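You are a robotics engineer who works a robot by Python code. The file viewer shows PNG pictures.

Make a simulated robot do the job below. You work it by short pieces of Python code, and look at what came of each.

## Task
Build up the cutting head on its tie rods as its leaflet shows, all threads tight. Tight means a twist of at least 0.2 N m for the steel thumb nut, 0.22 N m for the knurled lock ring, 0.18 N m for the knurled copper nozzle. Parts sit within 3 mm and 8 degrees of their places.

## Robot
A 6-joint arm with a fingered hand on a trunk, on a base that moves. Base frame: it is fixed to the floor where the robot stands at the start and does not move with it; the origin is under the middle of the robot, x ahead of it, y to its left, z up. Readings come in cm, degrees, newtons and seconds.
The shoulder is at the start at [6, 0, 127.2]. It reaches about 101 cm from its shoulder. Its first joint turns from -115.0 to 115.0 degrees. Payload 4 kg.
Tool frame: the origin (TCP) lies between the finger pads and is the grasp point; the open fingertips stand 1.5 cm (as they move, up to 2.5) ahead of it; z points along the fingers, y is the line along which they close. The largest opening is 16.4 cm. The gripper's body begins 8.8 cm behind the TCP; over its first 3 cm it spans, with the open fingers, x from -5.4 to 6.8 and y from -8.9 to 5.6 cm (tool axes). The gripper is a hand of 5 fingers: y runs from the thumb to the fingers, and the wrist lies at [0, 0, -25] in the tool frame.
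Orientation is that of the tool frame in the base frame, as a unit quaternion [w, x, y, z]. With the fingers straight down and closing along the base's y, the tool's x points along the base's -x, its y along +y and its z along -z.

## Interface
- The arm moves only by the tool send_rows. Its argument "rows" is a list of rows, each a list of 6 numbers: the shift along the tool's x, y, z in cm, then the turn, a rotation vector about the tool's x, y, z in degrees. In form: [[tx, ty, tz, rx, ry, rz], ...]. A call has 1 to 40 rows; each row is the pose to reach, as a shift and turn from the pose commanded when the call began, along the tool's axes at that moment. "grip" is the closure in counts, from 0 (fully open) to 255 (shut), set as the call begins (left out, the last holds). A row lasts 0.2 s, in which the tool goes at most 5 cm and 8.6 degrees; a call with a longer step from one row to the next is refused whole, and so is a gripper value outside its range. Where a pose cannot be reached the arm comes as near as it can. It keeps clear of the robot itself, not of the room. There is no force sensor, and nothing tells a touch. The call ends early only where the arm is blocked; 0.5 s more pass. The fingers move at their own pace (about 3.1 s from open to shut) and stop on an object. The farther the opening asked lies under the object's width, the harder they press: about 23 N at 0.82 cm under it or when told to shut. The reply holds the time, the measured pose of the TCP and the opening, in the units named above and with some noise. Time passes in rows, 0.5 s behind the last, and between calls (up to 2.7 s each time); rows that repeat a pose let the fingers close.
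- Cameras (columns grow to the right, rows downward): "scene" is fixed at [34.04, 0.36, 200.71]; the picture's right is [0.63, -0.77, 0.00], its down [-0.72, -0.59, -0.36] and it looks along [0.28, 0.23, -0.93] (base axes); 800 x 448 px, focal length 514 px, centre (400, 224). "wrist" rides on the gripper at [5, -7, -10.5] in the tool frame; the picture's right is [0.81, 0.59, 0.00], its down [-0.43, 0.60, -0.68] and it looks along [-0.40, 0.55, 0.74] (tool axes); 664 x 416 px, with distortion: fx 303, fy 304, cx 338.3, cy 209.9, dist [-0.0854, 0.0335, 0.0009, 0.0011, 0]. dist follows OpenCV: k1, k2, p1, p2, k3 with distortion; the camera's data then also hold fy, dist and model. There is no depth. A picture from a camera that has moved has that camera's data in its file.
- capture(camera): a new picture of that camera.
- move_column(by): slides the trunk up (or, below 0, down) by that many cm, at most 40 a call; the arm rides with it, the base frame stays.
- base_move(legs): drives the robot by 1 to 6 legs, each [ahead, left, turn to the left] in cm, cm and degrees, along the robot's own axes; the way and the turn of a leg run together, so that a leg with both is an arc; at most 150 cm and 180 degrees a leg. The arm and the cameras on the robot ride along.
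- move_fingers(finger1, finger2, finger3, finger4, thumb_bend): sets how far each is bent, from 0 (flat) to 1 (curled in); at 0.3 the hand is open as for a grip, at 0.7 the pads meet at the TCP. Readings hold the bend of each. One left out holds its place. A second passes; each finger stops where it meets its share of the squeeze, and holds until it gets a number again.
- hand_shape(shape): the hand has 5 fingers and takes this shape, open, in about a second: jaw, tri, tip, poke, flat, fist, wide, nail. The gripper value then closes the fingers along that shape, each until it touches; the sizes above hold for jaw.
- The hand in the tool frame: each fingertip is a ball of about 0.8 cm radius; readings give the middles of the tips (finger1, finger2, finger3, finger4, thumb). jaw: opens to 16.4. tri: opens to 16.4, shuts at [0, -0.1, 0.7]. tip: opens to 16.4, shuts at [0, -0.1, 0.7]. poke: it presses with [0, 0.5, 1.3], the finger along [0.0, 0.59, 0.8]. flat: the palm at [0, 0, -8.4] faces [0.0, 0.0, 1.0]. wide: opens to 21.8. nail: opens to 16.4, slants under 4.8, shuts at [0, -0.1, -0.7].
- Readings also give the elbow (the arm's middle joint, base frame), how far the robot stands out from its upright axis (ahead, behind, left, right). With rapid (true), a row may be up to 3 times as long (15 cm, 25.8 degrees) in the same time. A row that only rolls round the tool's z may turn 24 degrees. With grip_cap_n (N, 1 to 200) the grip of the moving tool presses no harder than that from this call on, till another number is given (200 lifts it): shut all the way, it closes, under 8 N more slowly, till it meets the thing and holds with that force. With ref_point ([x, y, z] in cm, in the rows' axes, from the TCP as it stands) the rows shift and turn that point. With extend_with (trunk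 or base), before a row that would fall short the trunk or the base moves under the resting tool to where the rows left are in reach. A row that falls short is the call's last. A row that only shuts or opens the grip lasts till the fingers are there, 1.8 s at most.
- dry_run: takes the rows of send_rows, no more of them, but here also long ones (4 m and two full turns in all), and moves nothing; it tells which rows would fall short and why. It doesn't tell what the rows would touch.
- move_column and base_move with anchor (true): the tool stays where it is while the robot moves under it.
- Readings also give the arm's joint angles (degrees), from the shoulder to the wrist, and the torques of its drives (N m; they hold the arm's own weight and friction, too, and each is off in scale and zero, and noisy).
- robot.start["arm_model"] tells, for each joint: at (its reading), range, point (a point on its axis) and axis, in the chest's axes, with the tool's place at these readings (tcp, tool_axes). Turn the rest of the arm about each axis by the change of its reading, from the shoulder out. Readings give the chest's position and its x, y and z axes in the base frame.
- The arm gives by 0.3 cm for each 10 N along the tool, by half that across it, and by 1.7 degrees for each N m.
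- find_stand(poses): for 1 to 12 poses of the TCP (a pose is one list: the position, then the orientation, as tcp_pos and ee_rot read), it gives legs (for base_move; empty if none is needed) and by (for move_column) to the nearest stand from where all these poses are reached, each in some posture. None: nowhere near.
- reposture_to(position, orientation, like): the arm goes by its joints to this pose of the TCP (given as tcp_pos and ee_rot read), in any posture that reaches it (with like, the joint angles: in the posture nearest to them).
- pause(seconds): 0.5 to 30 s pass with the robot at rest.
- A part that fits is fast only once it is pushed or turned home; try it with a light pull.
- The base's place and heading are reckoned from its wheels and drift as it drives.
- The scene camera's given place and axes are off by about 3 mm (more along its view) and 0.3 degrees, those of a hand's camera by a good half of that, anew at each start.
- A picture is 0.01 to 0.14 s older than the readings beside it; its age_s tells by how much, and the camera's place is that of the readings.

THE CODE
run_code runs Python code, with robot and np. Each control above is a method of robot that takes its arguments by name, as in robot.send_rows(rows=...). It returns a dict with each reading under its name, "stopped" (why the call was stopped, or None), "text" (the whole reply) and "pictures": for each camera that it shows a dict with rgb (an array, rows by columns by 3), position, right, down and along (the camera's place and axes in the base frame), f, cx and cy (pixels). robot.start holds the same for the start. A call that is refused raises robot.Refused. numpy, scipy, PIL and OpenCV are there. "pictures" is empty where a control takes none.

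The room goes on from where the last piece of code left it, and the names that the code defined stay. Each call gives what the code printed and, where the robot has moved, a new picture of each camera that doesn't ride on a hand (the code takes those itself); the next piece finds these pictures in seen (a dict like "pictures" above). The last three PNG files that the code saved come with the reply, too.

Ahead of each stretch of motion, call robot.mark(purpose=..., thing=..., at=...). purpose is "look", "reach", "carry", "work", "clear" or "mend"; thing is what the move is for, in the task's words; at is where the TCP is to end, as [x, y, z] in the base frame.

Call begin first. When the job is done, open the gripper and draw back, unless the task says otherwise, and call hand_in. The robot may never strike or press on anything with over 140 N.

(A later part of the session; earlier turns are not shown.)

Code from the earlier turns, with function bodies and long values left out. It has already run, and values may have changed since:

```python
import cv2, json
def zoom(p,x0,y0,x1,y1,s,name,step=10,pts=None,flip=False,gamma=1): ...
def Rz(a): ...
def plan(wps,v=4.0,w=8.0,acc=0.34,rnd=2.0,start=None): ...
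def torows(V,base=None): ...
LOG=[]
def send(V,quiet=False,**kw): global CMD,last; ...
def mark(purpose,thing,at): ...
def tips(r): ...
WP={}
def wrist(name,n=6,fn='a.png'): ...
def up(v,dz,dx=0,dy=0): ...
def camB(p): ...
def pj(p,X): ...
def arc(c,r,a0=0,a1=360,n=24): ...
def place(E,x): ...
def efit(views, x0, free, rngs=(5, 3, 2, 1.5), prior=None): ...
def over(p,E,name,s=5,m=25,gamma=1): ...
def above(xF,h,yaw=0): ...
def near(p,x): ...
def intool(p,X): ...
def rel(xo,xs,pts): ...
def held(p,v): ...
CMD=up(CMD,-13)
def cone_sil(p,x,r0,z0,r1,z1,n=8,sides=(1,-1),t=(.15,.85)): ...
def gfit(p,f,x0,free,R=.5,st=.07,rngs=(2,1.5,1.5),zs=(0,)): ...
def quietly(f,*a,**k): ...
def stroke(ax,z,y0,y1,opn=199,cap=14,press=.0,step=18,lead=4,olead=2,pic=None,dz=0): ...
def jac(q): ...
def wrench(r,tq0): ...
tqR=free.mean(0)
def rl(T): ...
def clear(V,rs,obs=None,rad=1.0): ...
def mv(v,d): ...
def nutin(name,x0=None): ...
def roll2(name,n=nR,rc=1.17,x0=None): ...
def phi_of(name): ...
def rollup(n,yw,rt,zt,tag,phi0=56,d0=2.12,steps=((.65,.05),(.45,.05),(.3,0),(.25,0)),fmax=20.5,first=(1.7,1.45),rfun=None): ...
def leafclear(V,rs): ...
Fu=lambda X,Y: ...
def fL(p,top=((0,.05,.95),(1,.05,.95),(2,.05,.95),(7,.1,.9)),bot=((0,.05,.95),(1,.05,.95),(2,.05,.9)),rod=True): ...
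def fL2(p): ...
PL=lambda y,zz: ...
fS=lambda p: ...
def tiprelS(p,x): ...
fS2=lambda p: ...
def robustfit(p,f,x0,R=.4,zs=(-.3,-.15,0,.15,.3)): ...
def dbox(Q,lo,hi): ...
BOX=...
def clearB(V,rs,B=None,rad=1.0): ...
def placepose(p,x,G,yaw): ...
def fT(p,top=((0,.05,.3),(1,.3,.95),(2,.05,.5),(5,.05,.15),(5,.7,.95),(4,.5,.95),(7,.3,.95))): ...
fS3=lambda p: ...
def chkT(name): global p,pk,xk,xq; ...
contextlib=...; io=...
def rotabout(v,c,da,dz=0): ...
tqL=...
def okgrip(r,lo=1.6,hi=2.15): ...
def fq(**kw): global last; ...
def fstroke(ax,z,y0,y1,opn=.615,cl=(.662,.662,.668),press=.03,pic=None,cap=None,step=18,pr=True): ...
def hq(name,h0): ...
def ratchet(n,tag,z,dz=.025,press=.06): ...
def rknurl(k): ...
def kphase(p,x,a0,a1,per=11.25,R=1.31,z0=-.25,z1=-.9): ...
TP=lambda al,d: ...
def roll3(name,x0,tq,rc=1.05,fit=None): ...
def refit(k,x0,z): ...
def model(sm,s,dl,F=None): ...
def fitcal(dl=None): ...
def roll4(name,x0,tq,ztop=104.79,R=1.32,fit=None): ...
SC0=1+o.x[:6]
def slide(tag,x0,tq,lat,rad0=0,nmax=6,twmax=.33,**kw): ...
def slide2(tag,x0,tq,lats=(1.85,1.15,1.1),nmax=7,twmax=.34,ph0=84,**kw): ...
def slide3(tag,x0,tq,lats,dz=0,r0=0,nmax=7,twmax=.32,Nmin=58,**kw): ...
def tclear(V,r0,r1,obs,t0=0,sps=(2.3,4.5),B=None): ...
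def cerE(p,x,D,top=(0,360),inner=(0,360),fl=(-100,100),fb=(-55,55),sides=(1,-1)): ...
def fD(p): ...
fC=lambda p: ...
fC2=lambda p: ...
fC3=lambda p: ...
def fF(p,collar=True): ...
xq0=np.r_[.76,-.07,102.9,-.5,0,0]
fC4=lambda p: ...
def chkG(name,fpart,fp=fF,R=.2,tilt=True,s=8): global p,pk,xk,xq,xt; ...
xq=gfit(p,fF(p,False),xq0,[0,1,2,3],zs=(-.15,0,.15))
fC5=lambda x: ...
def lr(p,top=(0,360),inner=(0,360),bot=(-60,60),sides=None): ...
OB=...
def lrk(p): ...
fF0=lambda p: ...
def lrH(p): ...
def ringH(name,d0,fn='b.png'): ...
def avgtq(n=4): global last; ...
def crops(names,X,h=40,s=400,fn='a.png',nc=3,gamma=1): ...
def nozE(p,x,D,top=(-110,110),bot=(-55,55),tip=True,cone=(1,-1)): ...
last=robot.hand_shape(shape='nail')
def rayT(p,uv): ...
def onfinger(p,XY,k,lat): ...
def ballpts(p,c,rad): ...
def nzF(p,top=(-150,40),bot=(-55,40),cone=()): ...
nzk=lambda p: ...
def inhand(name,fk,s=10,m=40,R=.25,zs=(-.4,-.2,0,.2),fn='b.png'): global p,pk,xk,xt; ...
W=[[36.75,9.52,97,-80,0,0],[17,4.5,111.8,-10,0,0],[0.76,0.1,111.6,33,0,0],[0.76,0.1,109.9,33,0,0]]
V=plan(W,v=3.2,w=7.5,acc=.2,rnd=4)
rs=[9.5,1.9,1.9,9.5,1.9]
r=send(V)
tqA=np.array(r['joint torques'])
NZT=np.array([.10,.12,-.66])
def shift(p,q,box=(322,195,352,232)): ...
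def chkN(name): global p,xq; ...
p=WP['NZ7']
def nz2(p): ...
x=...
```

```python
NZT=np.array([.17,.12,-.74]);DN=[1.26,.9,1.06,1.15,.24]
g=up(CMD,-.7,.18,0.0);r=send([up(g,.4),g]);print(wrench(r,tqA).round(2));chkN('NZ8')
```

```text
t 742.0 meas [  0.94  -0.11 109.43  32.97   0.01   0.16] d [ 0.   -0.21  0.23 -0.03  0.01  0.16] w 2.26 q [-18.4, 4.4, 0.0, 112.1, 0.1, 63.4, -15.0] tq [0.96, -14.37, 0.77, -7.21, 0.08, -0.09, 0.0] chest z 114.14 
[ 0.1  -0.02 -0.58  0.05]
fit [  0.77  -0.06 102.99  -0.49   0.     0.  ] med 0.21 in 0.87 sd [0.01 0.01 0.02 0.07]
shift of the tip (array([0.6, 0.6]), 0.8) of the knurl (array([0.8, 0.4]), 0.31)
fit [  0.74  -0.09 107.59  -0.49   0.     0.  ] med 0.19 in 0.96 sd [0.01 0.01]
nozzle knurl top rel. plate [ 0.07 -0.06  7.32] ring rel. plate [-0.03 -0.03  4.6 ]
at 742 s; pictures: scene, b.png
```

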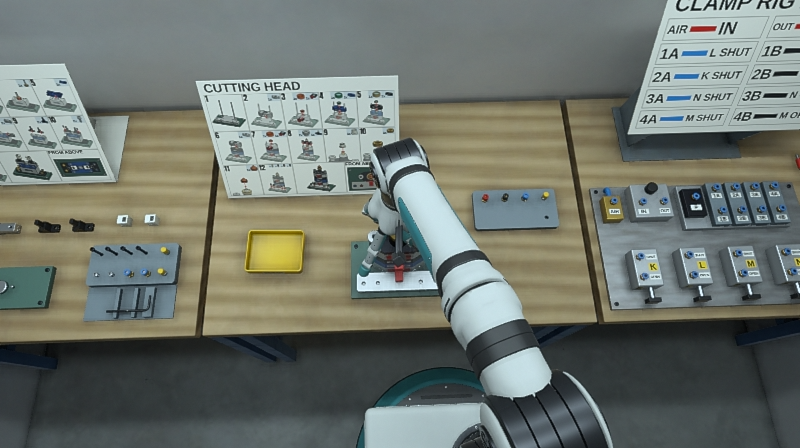

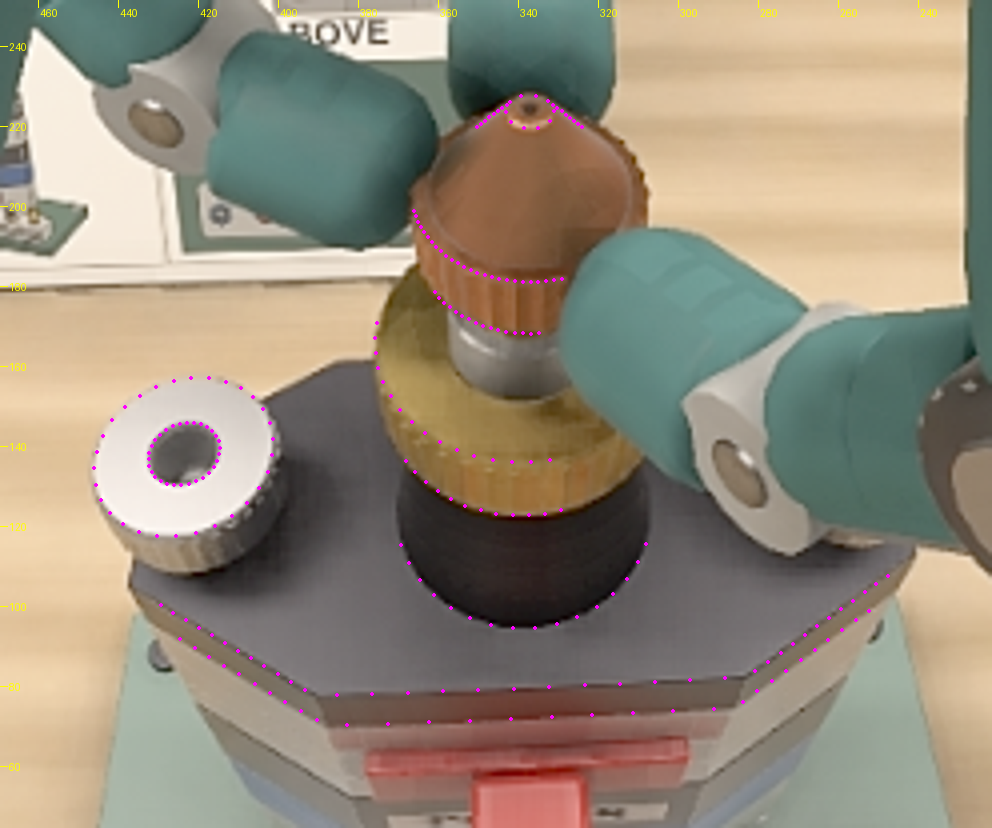

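```python
tqA=(tqA+np.array(last['joint torques']))/2
for i,(dz,dx) in enumerate([(-.4,-.06),(-.3,0),(-.2,0)]):
    r=send([up(CMD,dz,dx,.02 if i==0 else 0)],quiet=True);w=wrench(r,tqA);print(CMD.round(2),w.round(2),rl(r['fingertips'])[0]);chkN('NZ9%d'%i)
    s=shift(WP['NZ8'],p,(329,218,344,230))[0]
    if w[2]>1.3 or abs(s).max()>1.2 or np.hypot(w[0],w[1])>2.5: break
```

```text
[  0.88   0.12 108.8   33.     0.     0.  ] [0.02 0.07 0.15 0.01] [10.68  2.04  1.89  9.88  1.93]
fit [  0.77  -0.07 102.85  -0.66   0.     0.  ] med 0.23 in 0.92 sd [0.01 0.01 0.02 0.07]
shift of the tip (array([0.6, 0.6]), 0.81) of the knurl (array([ 0.4, -8. ]), 0.46)
fit [  0.75  -0.09 107.45  -0.66   0.     0.  ] med 0.14 in 0.89 sd [0.01 0.01]
nozzle knurl top rel. plate [ 0.   -0.05  6.9 ] ring rel. plate [-0.02 -0.03  4.6 ]
[  0.88   0.12 108.5   33.     0.     0.  ] [ 0.83 -0.61 -0.36 -0.02] [10.68  1.96  1.89  9.88  1.93]
fit [  0.71  -0.09 102.95  -0.55   0.     0.  ] med 0.23 in 0.87 sd [0.01 0.01 0.02 0.07]
shift of the tip (array([0.2, 1.4]), 0.77) of the knurl (array([0.8, 1. ]), 0.54)
fit [  0.67  -0.12 107.55  -0.55   0.     0.  ] med 0.23 in 0.89 sd [0.01 0.01]
nozzle knurl top rel. plate [-0.02 -0.03  6.56] ring rel. plate [-0.03 -0.02  4.6 ]
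[  0.88   0.12 108.3   33.     0.     0.  ] [ 0.29 -0.02  2.91  0.06] [10.68  1.96  1.87  9.88  1.93]
fit [  0.72  -0.15 102.95  -0.6    0.     0.  ] med 0.23 in 0.91 sd [0.01 0.01 0.02 0.07]
shift of the tip (array([0. , 3.2]), 0.74) of the knurl (array([0.8, 2.4]), 0.52)
fit [  0.69  -0.18 107.55  -0.6    0.     0.  ] med 0.24 in 0.82 sd [0.01 0.01]
nozzle knurl top rel. plate [-0.02 -0.04  6.47] ring rel. plate [-0.03 -0.03  4.6 ]
at 743 s; pictures: scene, b.png
```

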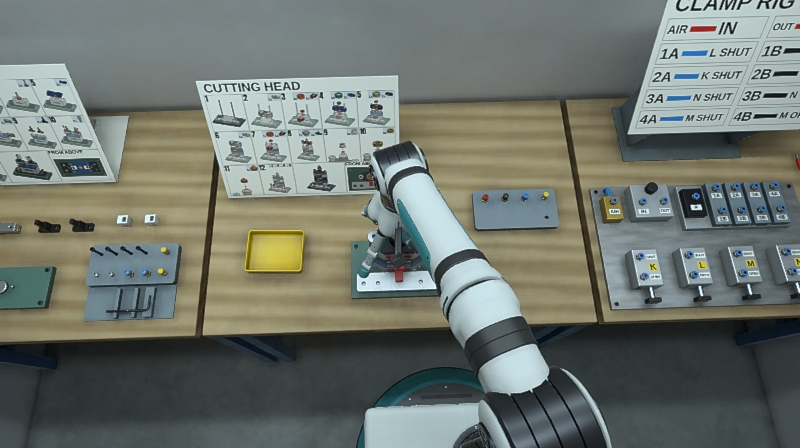

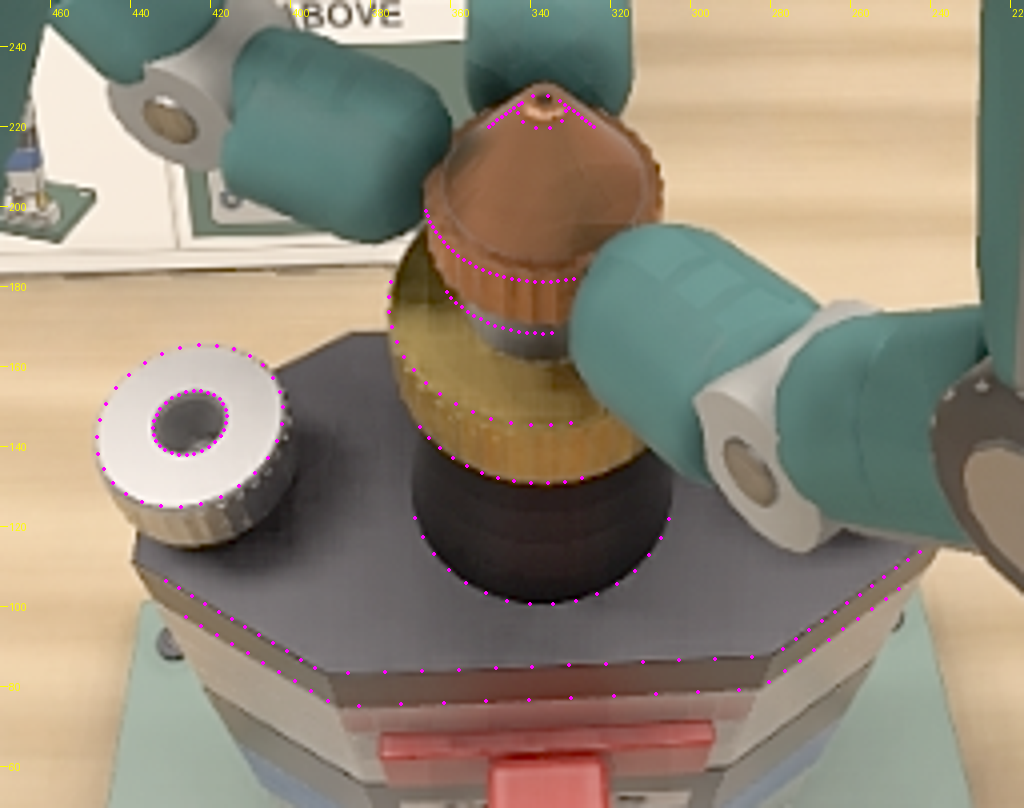

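```python
mark('work','knurled copper nozzle',[0.75,0.1,108.1])
axn=np.array([0.75,0.09]);off=CMD[:2]-axn;y0=CMD[3];z0=CMD[2]+.05
Y=np.r_[y0-8,np.linspace(y0-24,-135,8)]
V=[np.r_[axn+(Rz(y-y0)[:2,:2]@off),z0-.05*(y0-y)/168,y,0,0] for y in Y]
r=send(V);print(wrench(r,tqA).round(2));tips(r)
def nzH(p,ringvis=(-90,10)):
    # x: axis X,Y, ring top z, height of the nozzle's knurl top above the ring top
    def f(x):
        a=near(p,np.r_[x[:3],0,0,0]);c=np.array(x[:3]);t=c+[0,0,x[3]]
        return np.r_[arc(c,1.81,a+ringvis[0],a+ringvis[1],16),arc(c-[0,0,1.32],1.81,a-55,a+15,14),arc(t,1.26,a-75,a+15,12),arc(t-[0,0,.9],1.26,a-55,a+10,12),arc(t,1.26,a+90,a+135,6),cone_sil(p,np.r_[t,0,0,0],1.06,0,.24,1.15,6,(1,-1),t=(.4,.9))]
    return f
def nozH(name,d0,fn='b.png',**k):
    p=WP[name] if name in WP else wrist(name,fn=None)
    x=quietly(gfit,p,nzH(p,**k),np.r_[.72,-.08,107.5,d0],[0,1,2,3],R=.4,zs=(-.2,-.1,0,.1,.2));print(name,'knurl top above ring top %.3f'%x[3],'tool',intool(p,x[:3]+[0,0,x[3]]).round(2))
    if fn: over(p,nzH(p,**k)(x),fn,s=8,m=40,gamma=.7)
    return x
nozH('NZ92',2.02,'a.png');nozH('NZA',1.97)
```

```text
t 745.7 meas [   0.61   -0.14  108.58 -135.07   -0.08   -0.08] d [-0.02 -0.17  0.28 -0.07 -0.08 -0.08] w 2.38 q [-18.8, 5.1, 0.0, 112.7, 0.1, 62.2, 153.6] tq [0.31, -13.21, 0.96, -6.25, 0.46, -0.29, -0.07] chest z 114.14 
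[-1.26 -1.46  2.92 -0.04]
bend [0.15, 0.71, 0.71, 0.23, 0.59] r [10.68  1.98  1.87  9.88  1.81] z [-0.21 -0.8  -0.89  0.35 -0.79] lat [ 0.02  0.05  0.06  0.07 -0.02] w 2.38
fit [  0.71  -0.18 107.57   2.03] med 0.18 in 0.88 sd [0.   0.02 0.04 0.02]
NZ92 knurl top above ring top 2.033 tool [ 0.16  0.12 -0.91]
fit [  0.7   -0.09 107.52   1.96] med 0.2 in 0.86 sd [0.01 0.02 0.04 0.02]
NZA knurl top above ring top 1.961 tool [ 0.2   0.15 -0.95]
at 746 s; pictures: scene, a.png, b.png
```

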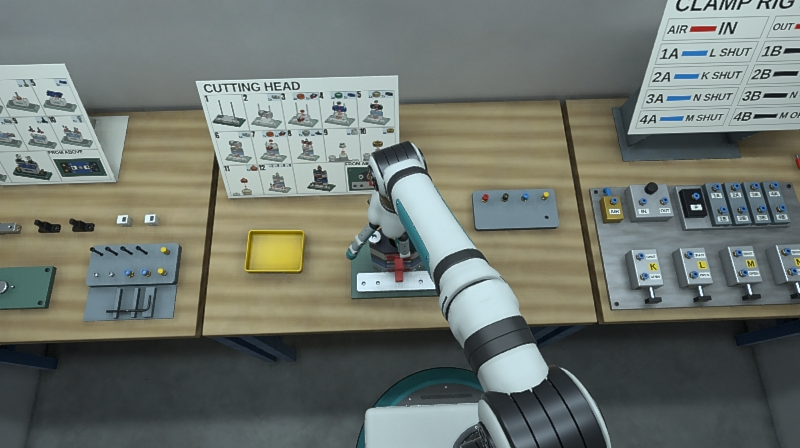

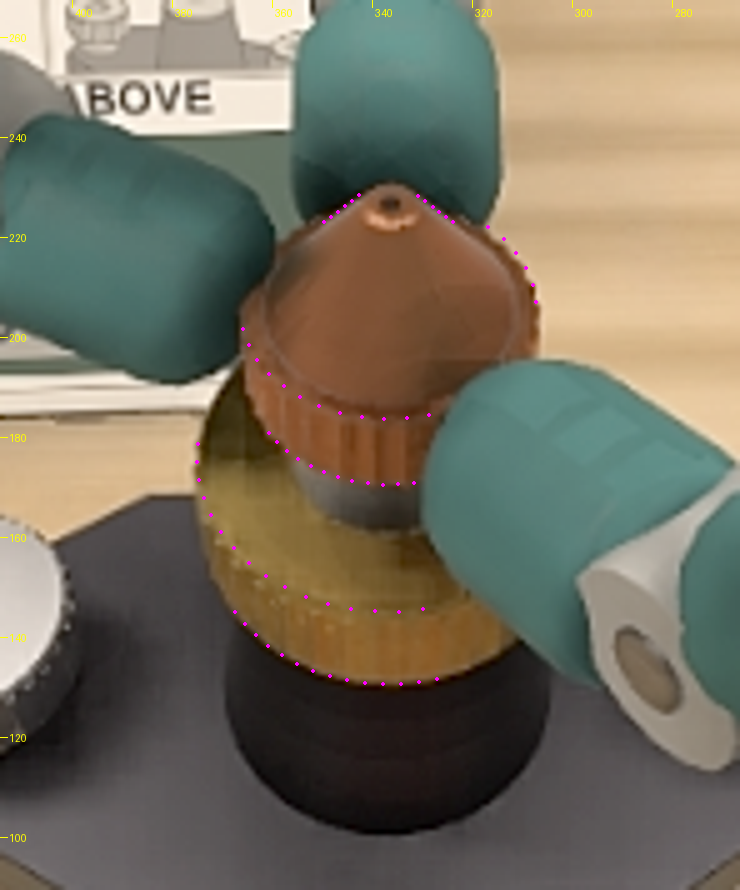

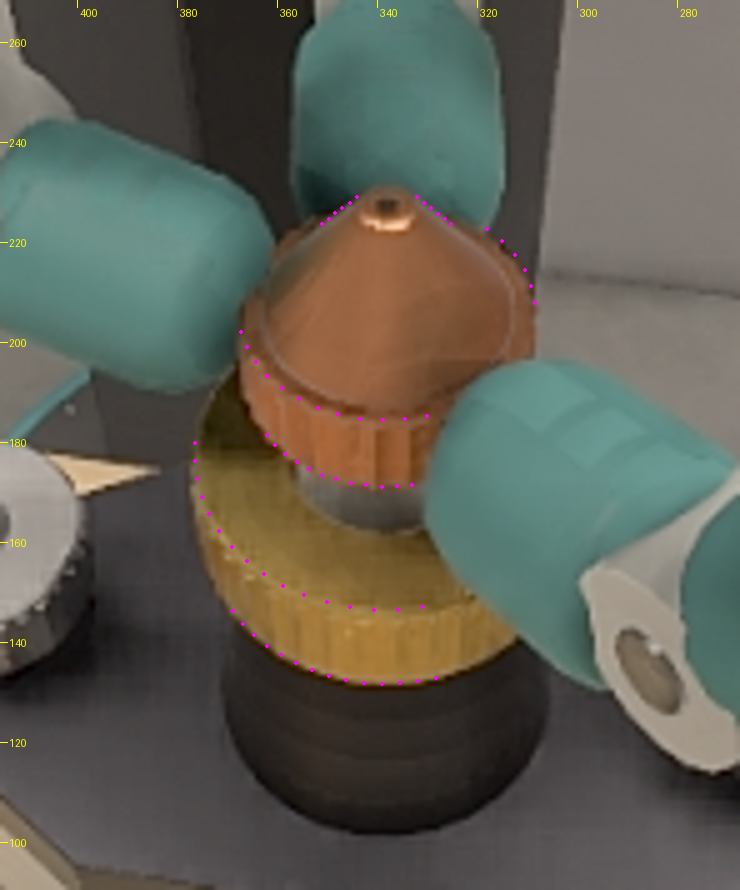

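```python
axn=np.array([0.73,0.09])
r=stroke(axn,108.2,175,-135,opn=196,cap=8,press=.07,step=22,pic='NS0');print(wrench(r,tqA).round(2),rl(LOG[-2][1]['fingertips'])[0])
nozH('NS0',1.96,'a.png');nozH('NS0e',1.87)
```

```text
t 753.6 d [ 0.16 -0.1   0.3   0.05  0.16  0.01] tq [1.3, -15.96, 0.79, -7.84, 0.15, -0.59, -0.05] w 2.26 bend [0.27, 0.71, 0.71, 0.27, 0.59] r [9.37 1.87 1.89 9.37 1.92] z [ 0.54 -0.69 -0.81  0.5  -0.81] lat [-0.02  0.05  0.   -0.04 -0.04] w 2.26
[ 0.67 -1.69 -0.93 -0.01] [11.79  2.65  2.69 11.75  2.68]
fit [  0.78  -0.04 107.56   1.94] med 0.26 in 0.85 sd [0.01 0.02 0.04 0.02]
NS0 knurl top above ring top 1.936 tool [ 0.22  0.1  -1.18]
fit [  0.86   0.04 107.49   1.9 ] med 0.2 in 0.83 sd [0.01 0.02 0.04 0.02]
NS0e knurl top above ring top 1.899 tool [ 0.15  0.11 -1.1 ]
at 754 s; pictures: scene, a.png, b.png
```

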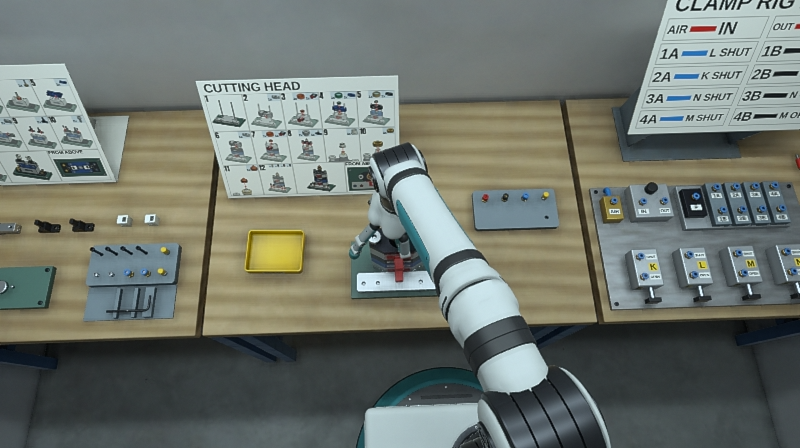

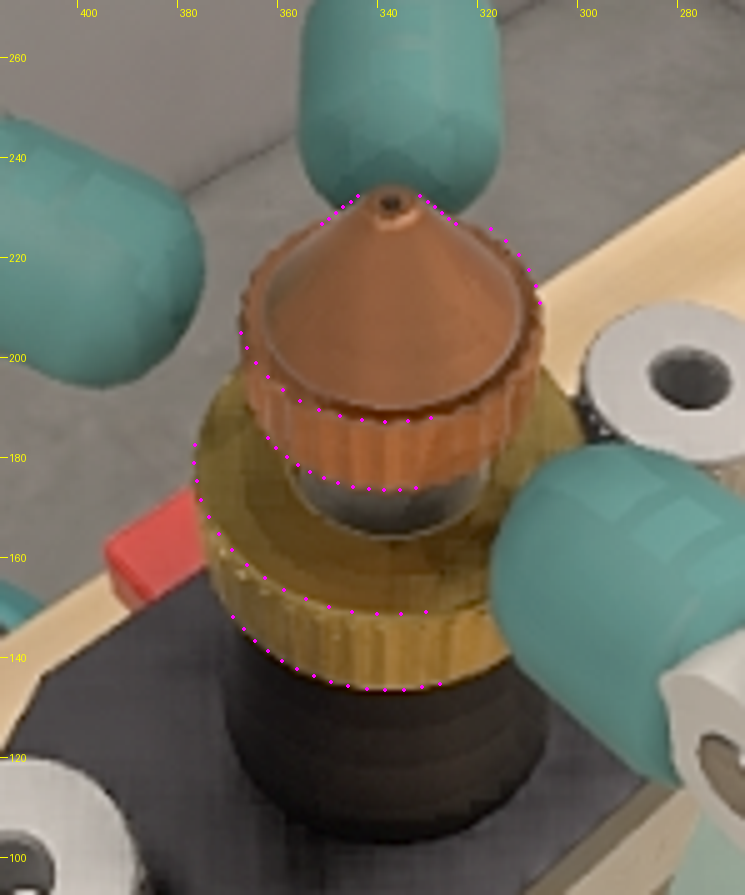

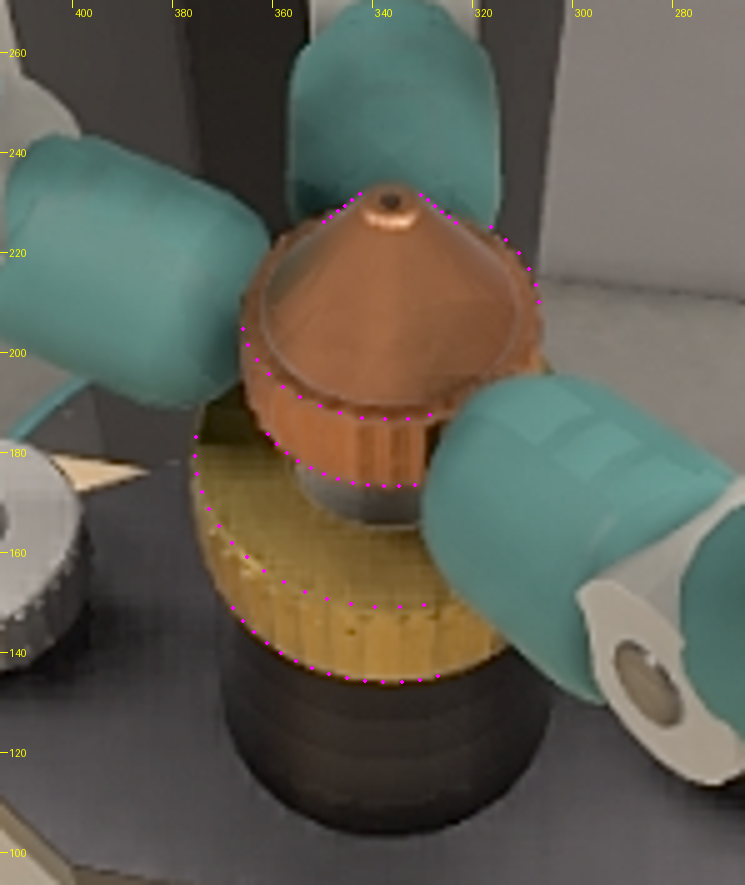

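```python
hN=1.90
for i,z in [(1,108.1),(2,108.02)]:
    r=stroke(axn,z,175,-135,opn=196,cap=8,press=.07,step=22,pic='NS%d'%i);w=wrench(r,tqA);print(w.round(2))
    nozH('NS%d'%i,hN-.02,'a.png');x=nozH('NS%de'%i,hN-.07);adv=hN-x[3];hN=x[3]
    if not okgrip(r,1.7,2.1) or w[3]>.1 or adv<.03: break
```

```text
t 761.6 d [ 0.11 -0.11  0.13 -0.41 -0.16 -0.17] tq [1.18, -15.56, 0.85, -8.55, 0.3, -0.71, 0.01] w 2.16 bend [0.18, 0.71, 0.71, 0.24, 0.59] r [10.24  2.    1.81  9.65  1.81] z [ 0.11 -0.69 -0.79  0.39 -0.82] lat [ 0.03 -0.07  0.06 -0.04 -0.02] w 2.16
[ 0.44 -2.45 -1.61  0.05]
fit [  0.82  -0.07 107.6    1.86] med 0.17 in 0.86 sd [0.01 0.02 0.03 0.01]
NS1 knurl top above ring top 1.863 tool [ 0.2   0.11 -1.13]
fit [  0.77   0.06 107.43   1.8 ] med 0.25 in 0.9 sd [0.01 0.02 0.04 0.02]
NS1e knurl top above ring top 1.799 tool [ 0.09  0.15 -1.14]
t 769.3 d [-0.14 -0.1   0.18 -0.18 -0.08 -0.08] tq [-0.08, -15.59, 0.75, -7.8, 0.83, -0.54, 0.03] w 2.22 bend [0.25, 0.71, 0.71, 0.27, 0.59] r [9.65 1.97 1.92 9.38 1.87] z [ 0.44 -0.82 -0.73  0.54 -0.75] lat [ 0.06  0.15  0.05 -0.03  0.03] w 2.22
[-2.11 -2.89 -0.77  0.07]
fit [  0.86  -0.21 107.51   1.79] med 0.23 in 0.93 sd [0.01 0.02 0.04 0.02]
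NS2 knurl top above ring top 1.790 tool [ 0.12  0.11 -1.06]
fit [  0.69  -0.14 107.54   1.71] med 0.25 in 0.9 sd [0.01 0.02 0.04 0.02]
NS2e knurl top above ring top 1.714 tool [ 0.09  0.13 -1.12]
at 769 s; pictures: scene, a.png, b.png
```

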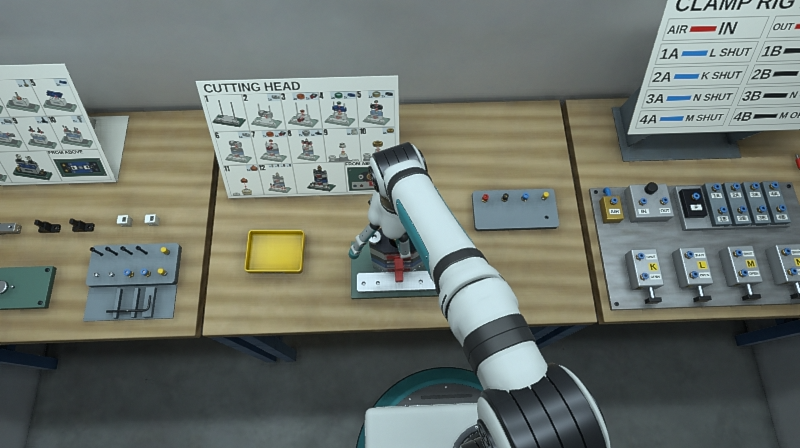

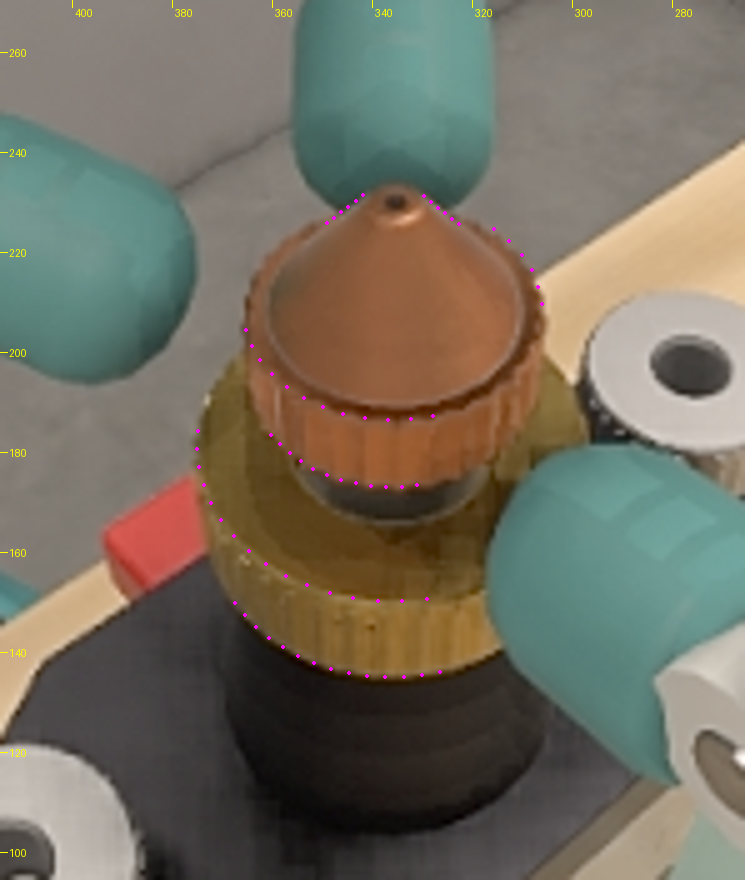

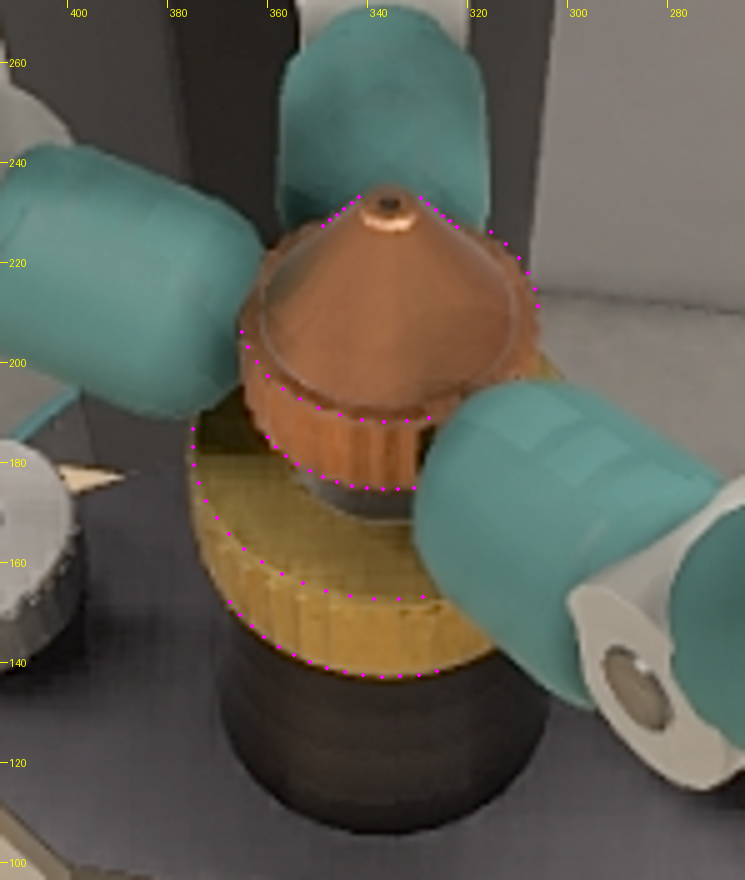

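```python
r=stroke(axn,107.88,120,45,opn=196,cap=14,press=.02,step=15,lead=5,pic='NS3');w=wrench(r,tqA);print(w.round(2))
nozH('NS3',1.7,'a.png');nozH('NS3e',1.68)
```

```text
t 775.3 d [ 0.03 -0.09  0.17 -0.07  0.17 -0.16] tq [0.53, -13.79, 0.8, -7.01, 0.5, -0.06, 0.11] w 2.18 bend [0.24, 0.71, 0.71, 0.23, 0.59] r [9.77 1.79 1.77 9.74 1.81] z [ 0.31 -0.83 -0.81  0.34 -0.78] lat [0.   0.13 0.21 0.02 0.02] w 2.18
[1.49 0.63 0.37 0.14]
fit [  0.69  -0.1  107.41   1.76] med 0.24 in 0.9 sd [0.02 0.   0.04 0.02]
NS3 knurl top above ring top 1.759 tool [ 0.1  0.1 -1. ]
fit [  0.77  -0.27 107.56   1.71] med 0.19 in 0.88 sd [0.01 0.02 0.03 0.02]
NS3e knurl top above ring top 1.709 tool [ 0.14  0.06 -1.21]
at 775 s; pictures: scene, a.png, b.png
```

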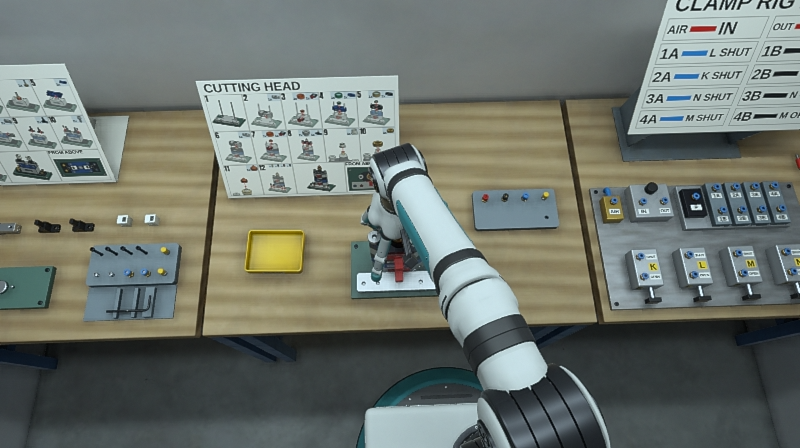

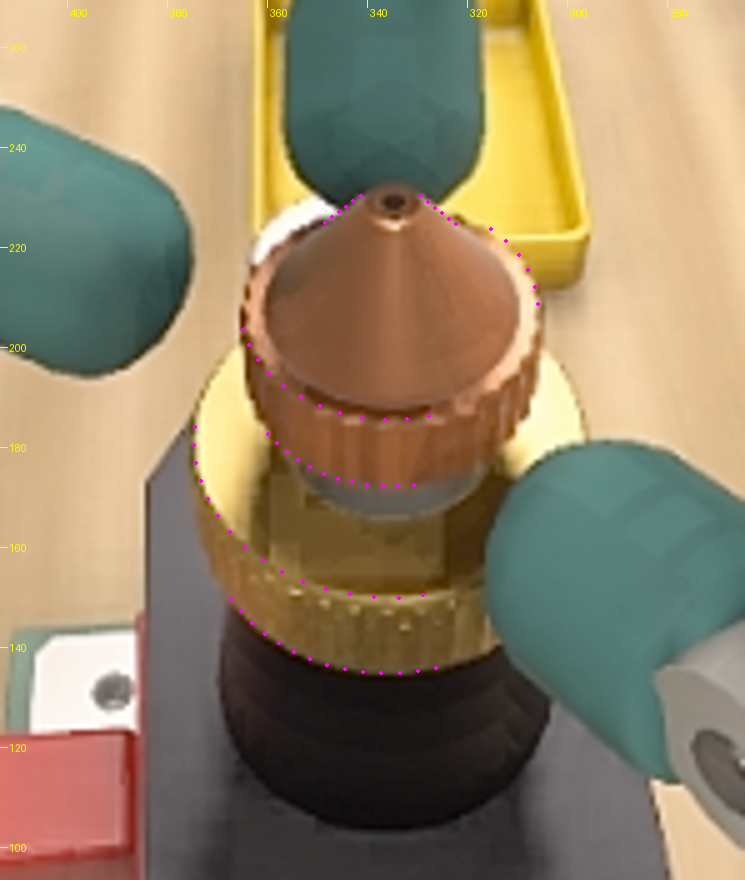

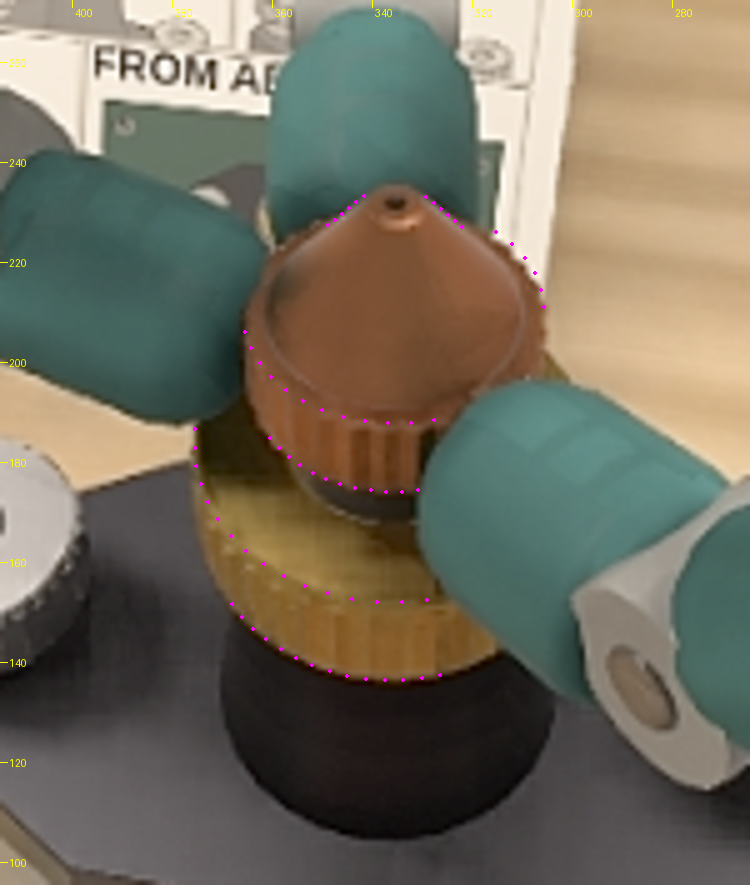

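```python
P_=lambda y:np.r_[axn,CMD[2],y,0,0]
r=send([P_(y) for y in (44.7,44.4,44,40,34,28,22)],grip=255,grip_cap_n=200);print(wrench(r,tqA).round(2));tips(r)
T=avgtq(2);print(T[:,6]);tips(last);nozH('NS4e',1.71)
```

```text
t 777.2 meas [  0.7   -0.02 108.06  22.36   0.19   0.13] d [-0.03 -0.11  0.2   0.36  0.19  0.13] w 2.04 q [-18.7, 5.3, 0.0, 113.2, 0.1, 61.2, -3.9] tq [1.24, -14.96, 0.9, -7.93, 0.61, -0.17, 0.24] chest z 114.14 
[ 1.45  0.41 -1.78  0.28]
bend [0.27, 0.72, 0.72, 0.27, 0.59] r [9.38 1.73 1.8  9.35 1.81] z [ 0.5  -0.8  -0.75  0.42 -0.78] lat [-0.04  0.22  0.13 -0.    0.02] w 2.04
[0.25 0.26]
bend [0.27, 0.72, 0.72, 0.27, 0.59] r [9.38 1.72 1.8  9.35 1.81] z [ 0.5  -0.88 -0.75  0.42 -0.78] lat [-0.04  0.19  0.13 -0.    0.02] w 2.06
fit [  0.66  -0.13 107.47   1.73] med 0.25 in 0.82 sd [0.01 0.02 0.04 0.02]
NS4e knurl top above ring top 1.733 tool [ 0.04  0.07 -1.13]
at 778 s; pictures: scene, b.png
```

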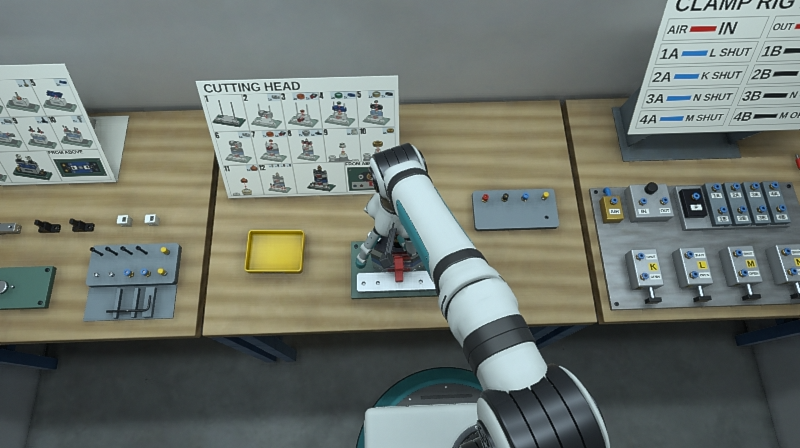

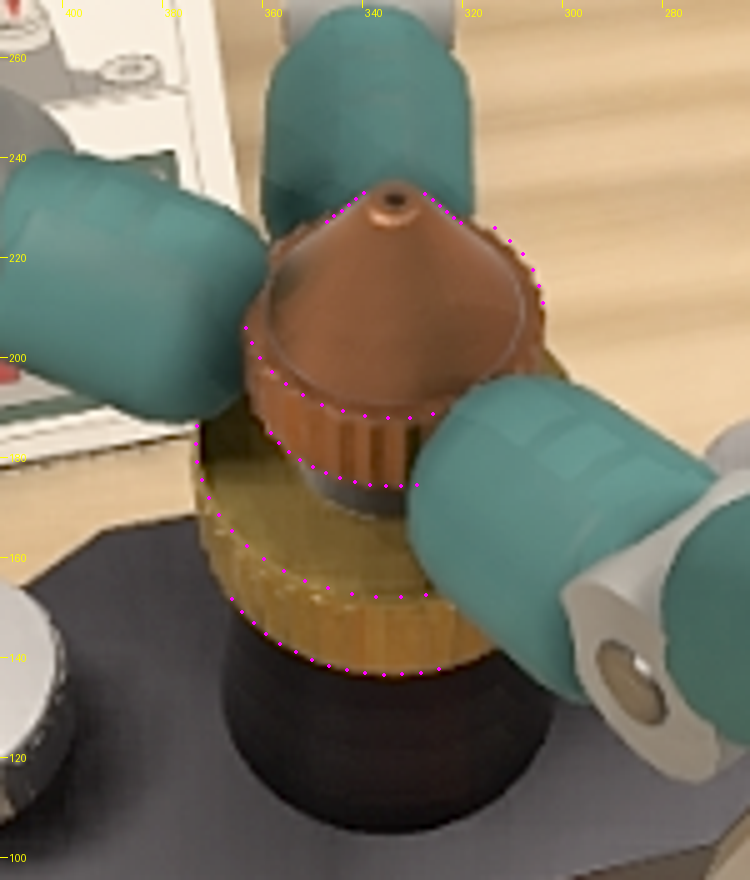

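```python
print(SC0,tqL,tqR)
def rep(n,x0,tq,ztop=104.79):
    p=WP[n];r=p['r'];s_=io.StringIO()
    with contextlib.redirect_stdout(s_): x=nutin(n,x0)
    o=camB(p)[0];d=x[:3]-o;c=(intool(p,x[:3])+intool(p,o+d*(ztop-o[2])/d[2]))/2
    J,R0=jac(r['joint angles']);T=np.array(r['fingertips'][4])
    res,F,N,f,tw=model((n,J,R0,np.array(r['joint torques'])-tq,c,T),SC0,0.)
    dd=T-c;ph=np.degrees(np.arctan2(-dd[0],-dd[1]))
    print(r['clock'],n,'F',F.round(1),'tip-nut',dd.round(2),'phi %.0f N %.1f f %.1f ratio %.2f twist %.3f'%(ph,N,f,f/max(N,.01),tw),'J7',r['joint torques'][6],s_.getvalue().strip().split('\n')[-1][-60:])
for n in ['V0','V1','V2','V3','V4','V5','V6']:
    try: rep(n,np.r_[5.57,0,104.75,0,0,0],tqR)
    except Exception as e: print(n,e)
for n in ['Z1','Z2','Z3','Z4','Z5','Z6','ZBl0','ZBl1','ZBl2','ZB1','ZCl0','ZCl1','ZCl2','ZC1','ZC2']:
    try: rep(n,np.r_[-4.04,0.05,104.75,0,0,0],tqL)
    except Exception as e: print(n,e)
```

```text
[0.80219255 1.0006955  0.70522443 1.13508806 1.03486575 0.98982779] [  1.49 -15.68   0.79  -6.74  -0.02  -0.12  -0.04] [  1.10037037 -13.66407407   0.76962963  -6.62814815   0.00333333  -0.02333333  -0.00592593]
441.4 V0 F [ 0.   0.4 -2.9] tip-nut [-2.67 -0.17  0.5 ] phi 86 N 0.1 f -0.4 ratio -7.76 twist -0.006 J7 -0.05  2.66 -5.6   0.26] tip-nut [-2.65 -0.17  0.44] d 2.66 phi 86
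442.9 V1 F [20.2 -1.5 -3.6] tip-nut [-1.77 -0.18  0.47] phi 84 N 19.9 f 3.5 ratio 0.17 twist 0.040 J7 1.08  1.76 -5.44  0.14] tip-nut [-1.75 -0.19  0.41] d 1.76 phi 84
444.0 V2 F [42.3 -0.3 -6.7] tip-nut [-1.59 -0.27  0.55] phi 80 N 41.7 f 7.3 ratio 0.18 twist 0.078 J7 2.33  1.56 -5.47  0.01] tip-nut [-1.58 -0.27  0.54] d 1.61 phi 80
444.5 V3 F [56.   2.  -2.3] tip-nut [-1.57 -0.27  0.64] phi 80 N 55.5 f 7.4 ratio 0.13 twist 0.078 J7 3.12  1.53 -5.44  0.2 ] tip-nut [-1.57 -0.27  0.64] d 1.60 phi 80
445.0 V4 F [62.6  1.2 -2.6] tip-nut [-1.58 -0.41  0.7 ] phi 75 N 60.9 f 14.7 ratio 0.24 twist 0.159 J7 3.39  1.51 -5.28  0.23] tip-nut [-1.55 -0.43  0.61] d 1.60 phi 75
445.6 V5 F [66.3 -1.3 -2.6] tip-nut [-1.46 -0.4   0.58] phi 75 N 63.6 f 18.7 ratio 0.29 twist 0.191 J7 3.46  1.49 -4.99  0.24] tip-nut [-1.43 -0.41  0.52] d 1.49 phi 74
446.2 V6 F [67.6 -3.5 -3.1] tip-nut [-1.55 -0.35  0.55] phi 77 N 65.2 f 18.3 ratio 0.28 twist 0.193 J7 3.34  1.48 -4.72  0.21] tip-nut [-1.51 -0.37  0.45] d 1.56 phi 76
631.5 Z1 F [18.9  1.3 -0.8] tip-nut [-1.81 -0.43  0.7 ] phi 77 N 18.6 f 3.2 ratio 0.17 twist 0.038 J7 1.01  1.78 -5.38  0.09] tip-nut [-1.78 -0.44  0.62] d 1.83 phi 76
632.6 Z2 F [37.4  5.6 -2.9] tip-nut [-1.65 -0.48  0.65] phi 74 N 37.5 f 5.1 ratio 0.13 twist 0.057 J7 2.11  1.7  -5.47  0.06] tip-nut [-1.64 -0.48  0.63] d 1.71 phi 74
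633.7 Z3 F [60.8 11.3 -2.7] tip-nut [-1.6  -0.69  0.68] phi 67 N 60.3 f 13.6 ratio 0.23 twist 0.154 J7 3.54  1.6  -5.43  0.02] tip-nut [-1.6  -0.69  0.68] d 1.75 phi 67
634.3 Z4 F [64.7 11.7 -1.9] tip-nut [-1.67 -0.66  0.64] phi 69 N 64.5 f 12.8 ratio 0.20 twist 0.148 J7 3.6  1.59 -5.09  0.03] tip-nut [-1.67 -0.66  0.64] d 1.80 phi 69
635.0 Z5 F [66.9 11.6 -1.6] tip-nut [-1.61 -0.69  0.77] phi 67 N 66.0 f 15.9 ratio 0.24 twist 0.180 J7 3.6  1.57 -4.88  0.02] tip-nut [-1.59 -0.7   0.72] d 1.74 phi 66
635.7 Z6 F [67.7 10.2 -2.3] tip-nut [-1.46 -0.86  0.49] phi 60 N 63.6 f 25.4 ratio 0.40 twist 0.281 J7 3.5  1.46 -4.54  0.19] tip-nut [-1.43 -0.88  0.4 ] d 1.68 phi 58
641.8 ZBl0 F [21.3 -2.8  0.5] tip-nut [-1.99 -0.11  0.48] phi 87 N 21.2 f 4.0 ratio 0.19 twist 0.050 J7 1.12  1.93 -5.39  0.23] tip-nut [-1.98 -0.11  0.45] d 1.98 phi 87
642.9 ZBl1 F [41.7 -8.1 -2.2] tip-nut [-1.65 -0.03  0.48] phi 89 N 41.6 f 8.9 ratio 0.21 twist 0.097 J7 2.15  1.76 -5.34  0.03] tip-nut [-1.67 -0.02  0.54] d 1.67 phi 89
643.9 ZBl2 F [63.6 -9.6 -0.6] tip-nut [-1.59 -0.31  0.6 ] phi 79 N 60.6 f 21.7 ratio 0.36 twist 0.232 J7 3.43  1.58 -5.33  0.09] tip-nut [-1.61 -0.3   0.66] d 1.64 phi 79
644.5 ZB1 F [-0.5 -0.2 -2.4] tip-nut [ 1.77 -2.    0.49] phi -41 N 0.2 f -0.5 ratio -2.66 twist -0.006 J7 -0.19 1.78 -4.62  0.21] tip-nut [ 1.78 -2.01  0.48] d 2.68 phi -42
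649.4 ZCl0 F [18.5  3.9 -0. ] tip-nut [-9.33 -5.48  0.7 ] phi 60 N 18.0 f 6.0 ratio 0.33 twist 0.079 J7 0.92 9.3  -0.08  0.08] tip-nut [-9.35 -5.52  0.64] d 10.86 phi 59
650.5 ZCl1 F [42.3  9.2  1.6] tip-nut [-8.98 -5.43  0.6 ] phi 59 N 41.0 f 14.0 ratio 0.34 twist 0.185 J7 2.16 8.93 -0.26  0.1 ] tip-nut [-8.97 -5.42  0.62] d 10.48 phi 59
651.4 ZCl2 F [67.5 18.1  2.7] tip-nut [-8.83 -6.5   0.49] phi 54 N 65.1 f 25.4 ratio 0.39 twist 0.336 J7 3.52  [8.84 0.93 0.38] tip-nut [-8.88 -6.61  0.34] d 11.07 phi 53
652.1 ZC1 F [73.  17.6  2.1] tip-nut [-8.82 -6.27  0.52] phi 55 N 69.7 f 28.0 ratio 0.40 twist 0.369 J7 3.61  [8.78 0.83 0.23] tip-nut [-8.84 -6.32  0.45] d 10.86 phi 54
652.8 ZC2 F [-0.1 -0.4 -0.3] tip-nut [-5.56 -7.3   0.37] phi 37 N -0.4 f 0.1 ratio 14.06 twist 0.002 J7 -0.11 l [5.54 1.48 0.38] tip-nut [-5.56 -7.39  0.25] d 9.25 phi 37
at 778 s; pictures: none, as the robot has not moved
```

```python
for n in ['ZCl0','ZCl1','ZCl2','ZC1']: rep(n,np.r_[5.57,0,104.75,0,0,0],tqR)
def best(X,k=12):
    L=[]
    for n,p in WP.items():
        C,R=camB(p);uu=pj(p,[X])[0]
        if (R@(X-C))[2]>.55*np.linalg.norm(X-C) and 10<uu[0]<654 and 10<uu[1]<406: L.append((round(np.linalg.norm(C-X),1),n))
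    L.sort();return [n for _,n in L[:k]]
for X,fn in [([31.9,14.5,87.4],'a.png'),([27.1,14.5,87.4],'b.png'),([22.3,14.5,87.4],'c.png')]:
    X=np.array(X);crops(best(X,20),X,h=45,nc=5,s=270,fn=fn,gamma=.8);print()
```

```text
649.4 ZCl0 F [17.4  0.3 -2.5] tip-nut [-1.89  0.06  0.71] phi 92 N 17.4 f -0.8 ratio -0.05 twist -0.010 J7 0.92  1.83 -5.65  0.06] tip-nut [-1.88  0.05  0.66] d 1.88 phi 92
650.5 ZCl1 F [39.4  1.1 -2.7] tip-nut [-1.78 -0.07  0.57] phi 88 N 39.4 f 0.4 ratio 0.01 twist 0.005 J7 2.16  1.75 -5.61  0.13] tip-nut [-1.79 -0.07  0.59] d 1.79 phi 88
651.4 ZCl2 F [63.4  1.3 -4.1] tip-nut [-1.74 -0.12  0.58] phi 86 N 63.4 f 3.0 ratio 0.05 twist 0.033 J7 3.52  1.7  -5.56  0.14] tip-nut [-1.74 -0.12  0.58] d 1.75 phi 86
652.1 ZC1 F [68.5 -0.4 -5. ] tip-nut [-1.76 -0.22  0.61] phi 83 N 68.0 f 8.7 ratio 0.13 twist 0.100 J7 3.61  1.73 -5.29 -0.02] tip-nut [-1.79 -0.2   0.7 ] d 1.80 phi 84
NZ3 [380.  30.] [ 36.8   9.5  86.4 -90.    0.    0. ] 10.0
NZ4 [380.  30.] [ 36.8   9.5  86.4 -90.    0.    0. ] 10.0
NZ2 [374.  27.] [ 36.8   9.5  87.  -90.    0.    0. ] 10.4
NZ5 [376.  22.] [ 36.8   9.5  86.9 -90.    0.    0. ] 10.4
C1x [394. 333.] [29.9  1.8 86.5  8.   0.   0. ] 23.4
C2x [397. 332.] [30.   1.8 86.3  7.   0.   0. ] 23.4
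C0x [388. 278.] [29.9  1.6 91.3  8.   0.   0. ] 26.0
Q1 [162. 325.] [20.5  1.5 87.  42.   0.   0. ] 26.4
B1 [73. 86.] [15.8 23.2 99.   9.9  5.   0.9] 29.4
B0 [73. 86.] [15.8 23.2 99.   9.9  5.   0.9] 29.5
D3 [527. 344.] [  10.5   16.6   86.9 -104.7   -0.    -0. ] 29.9
D4 [525. 346.] [  10.4   16.8   86.7 -104.7   -0.    -0. ] 29.9
Q0 [289. 308.] [20.4  1.4 91.5 10.   0.   0. ] 30.0
D2 [490. 262.] [  10.8   17.    95.  -105.5    0.     0. ] 33.6
A1 [369. 366.] [23.9 -7.1 88.5  8.   0.   0. ] 33.7
A0 [364. 299.] [23.9 -7.2 96.   8.   0.   0. ] 37.2
V0 [272. 241.] [  9.3   5.1 104.8 -10.    0.    0. ] 43.2
ZC [ 96. 157.] [  4.5   6.1 104.8  35.    0.    0. ] 43.3
V9 [274. 244.] [  9.1   4.6 104.8 -10.    0.    0. ] 43.5
ZCl0 [ 82. 155.] [  3.    5.3 104.6  35.    0.    0. ] 43.6

C2x [464. 315.] [30.   1.8 86.3  7.   0.   0. ] 22.6
C1x [462. 317.] [29.9  1.8 86.5  8.   0.   0. ] 22.7
Q1 [227. 330.] [20.5  1.5 87.  42.   0.   0. ] 24.9
C0x [445. 261.] [29.9  1.6 91.3  8.   0.   0. ] 25.3
D3 [496. 327.] [  10.5   16.6   86.9 -104.7   -0.    -0. ] 25.7
D4 [494. 330.] [  10.4   16.8   86.7 -104.7   -0.    -0. ] 25.7
B0 [118.  52.] [15.8 23.2 99.   9.9  5.   0.9] 26.4
B1 [118.  53.] [15.8 23.2 99.   9.9  5.   0.9] 26.4
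Q0 [334. 296.] [20.4  1.4 91.5 10.   0.   0. ] 27.9
D2 [462. 242.] [  10.8   17.    95.  -105.5    0.     0. ] 29.9
A1 [415. 356.] [23.9 -7.1 88.5  8.   0.   0. ] 32.3
A0 [403. 288.] [23.9 -7.2 96.   8.   0.   0. ] 35.9
V0 [293. 223.] [  9.3   5.1 104.8 -10.    0.    0. ] 40.1
ZC [136. 156.] [  4.5   6.1 104.8  35.    0.    0. ] 40.3
V9 [296. 227.] [  9.1   4.6 104.8 -10.    0.    0. ] 40.4
T2 [297. 226.] [  8.9   4.3 104.8 -10.    0.    0. ] 40.7
V1 [283. 226.] [  7.2   5.3 104.8 -10.    0.    0. ] 40.7
ZC1 [110. 133.] [  1.5   3.5 104.6  35.    0.    0. ] 40.7
ZCl0 [123. 154.] [  3.    5.3 104.6  35.    0.    0. ] 40.7
ZCl1 [116. 145.] [  2.1   4.5 104.6  35.    0.    0. ] 40.8

B3 [54. 98.] [16.7 23.4 87.2  9.5  7.4  1.2] 13.4
B2 [55. 78.] [16.7 23.4 87.8  9.6  7.4  1.3] 13.7
D4 [455. 309.] [  10.4   16.8   86.7 -104.7   -0.    -0. ] 21.7
D3 [457. 306.] [  10.5   16.6   86.9 -104.7   -0.    -0. ] 21.8
C2x [540. 295.] [30.   1.8 86.3  7.   0.   0. ] 22.8
C1x [538. 297.] [29.9  1.8 86.5  8.   0.   0. ] 22.9
B0 [170.  14.] [15.8 23.2 99.   9.9  5.   0.9] 24.0
B1 [170.  14.] [15.8 23.2 99.   9.9  5.   0.9] 24.0
Q1 [293. 334.] [20.5  1.5 87.  42.   0.   0. ] 24.2
C0x [508. 241.] [29.9  1.6 91.3  8.   0.   0. ] 25.5
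Q0 [385. 283.] [20.4  1.4 91.5 10.   0.   0. ] 26.4
D2 [428. 219.] [  10.8   17.    95.  -105.5    0.     0. ] 26.7
A1 [465. 345.] [23.9 -7.1 88.5  8.   0.   0. ] 31.5
A0 [445. 276.] [23.9 -7.2 96.   8.   0.   0. ] 35.3
N2 [ 89. 356.] [-6.6 12.7 86.9 -0.1 -0.2 -0.2] 36.6
N1 [ 90. 355.] [-6.6 12.6 87.  -0.1 -0.2 -0.2] 36.7
V0 [318. 204.] [  9.3   5.1 104.8 -10.    0.    0. ] 37.4
V9 [320. 208.] [  9.1   4.6 104.8 -10.    0.    0. ] 37.7
ZC [176. 154.] [  4.5   6.1 104.8  35.    0.    0. ] 37.8
V1 [307. 207.] [  7.2   5.3 104.8 -10.    0.    0. ] 37.9
at 778 s; pictures: a.png, b.png, c.png
```

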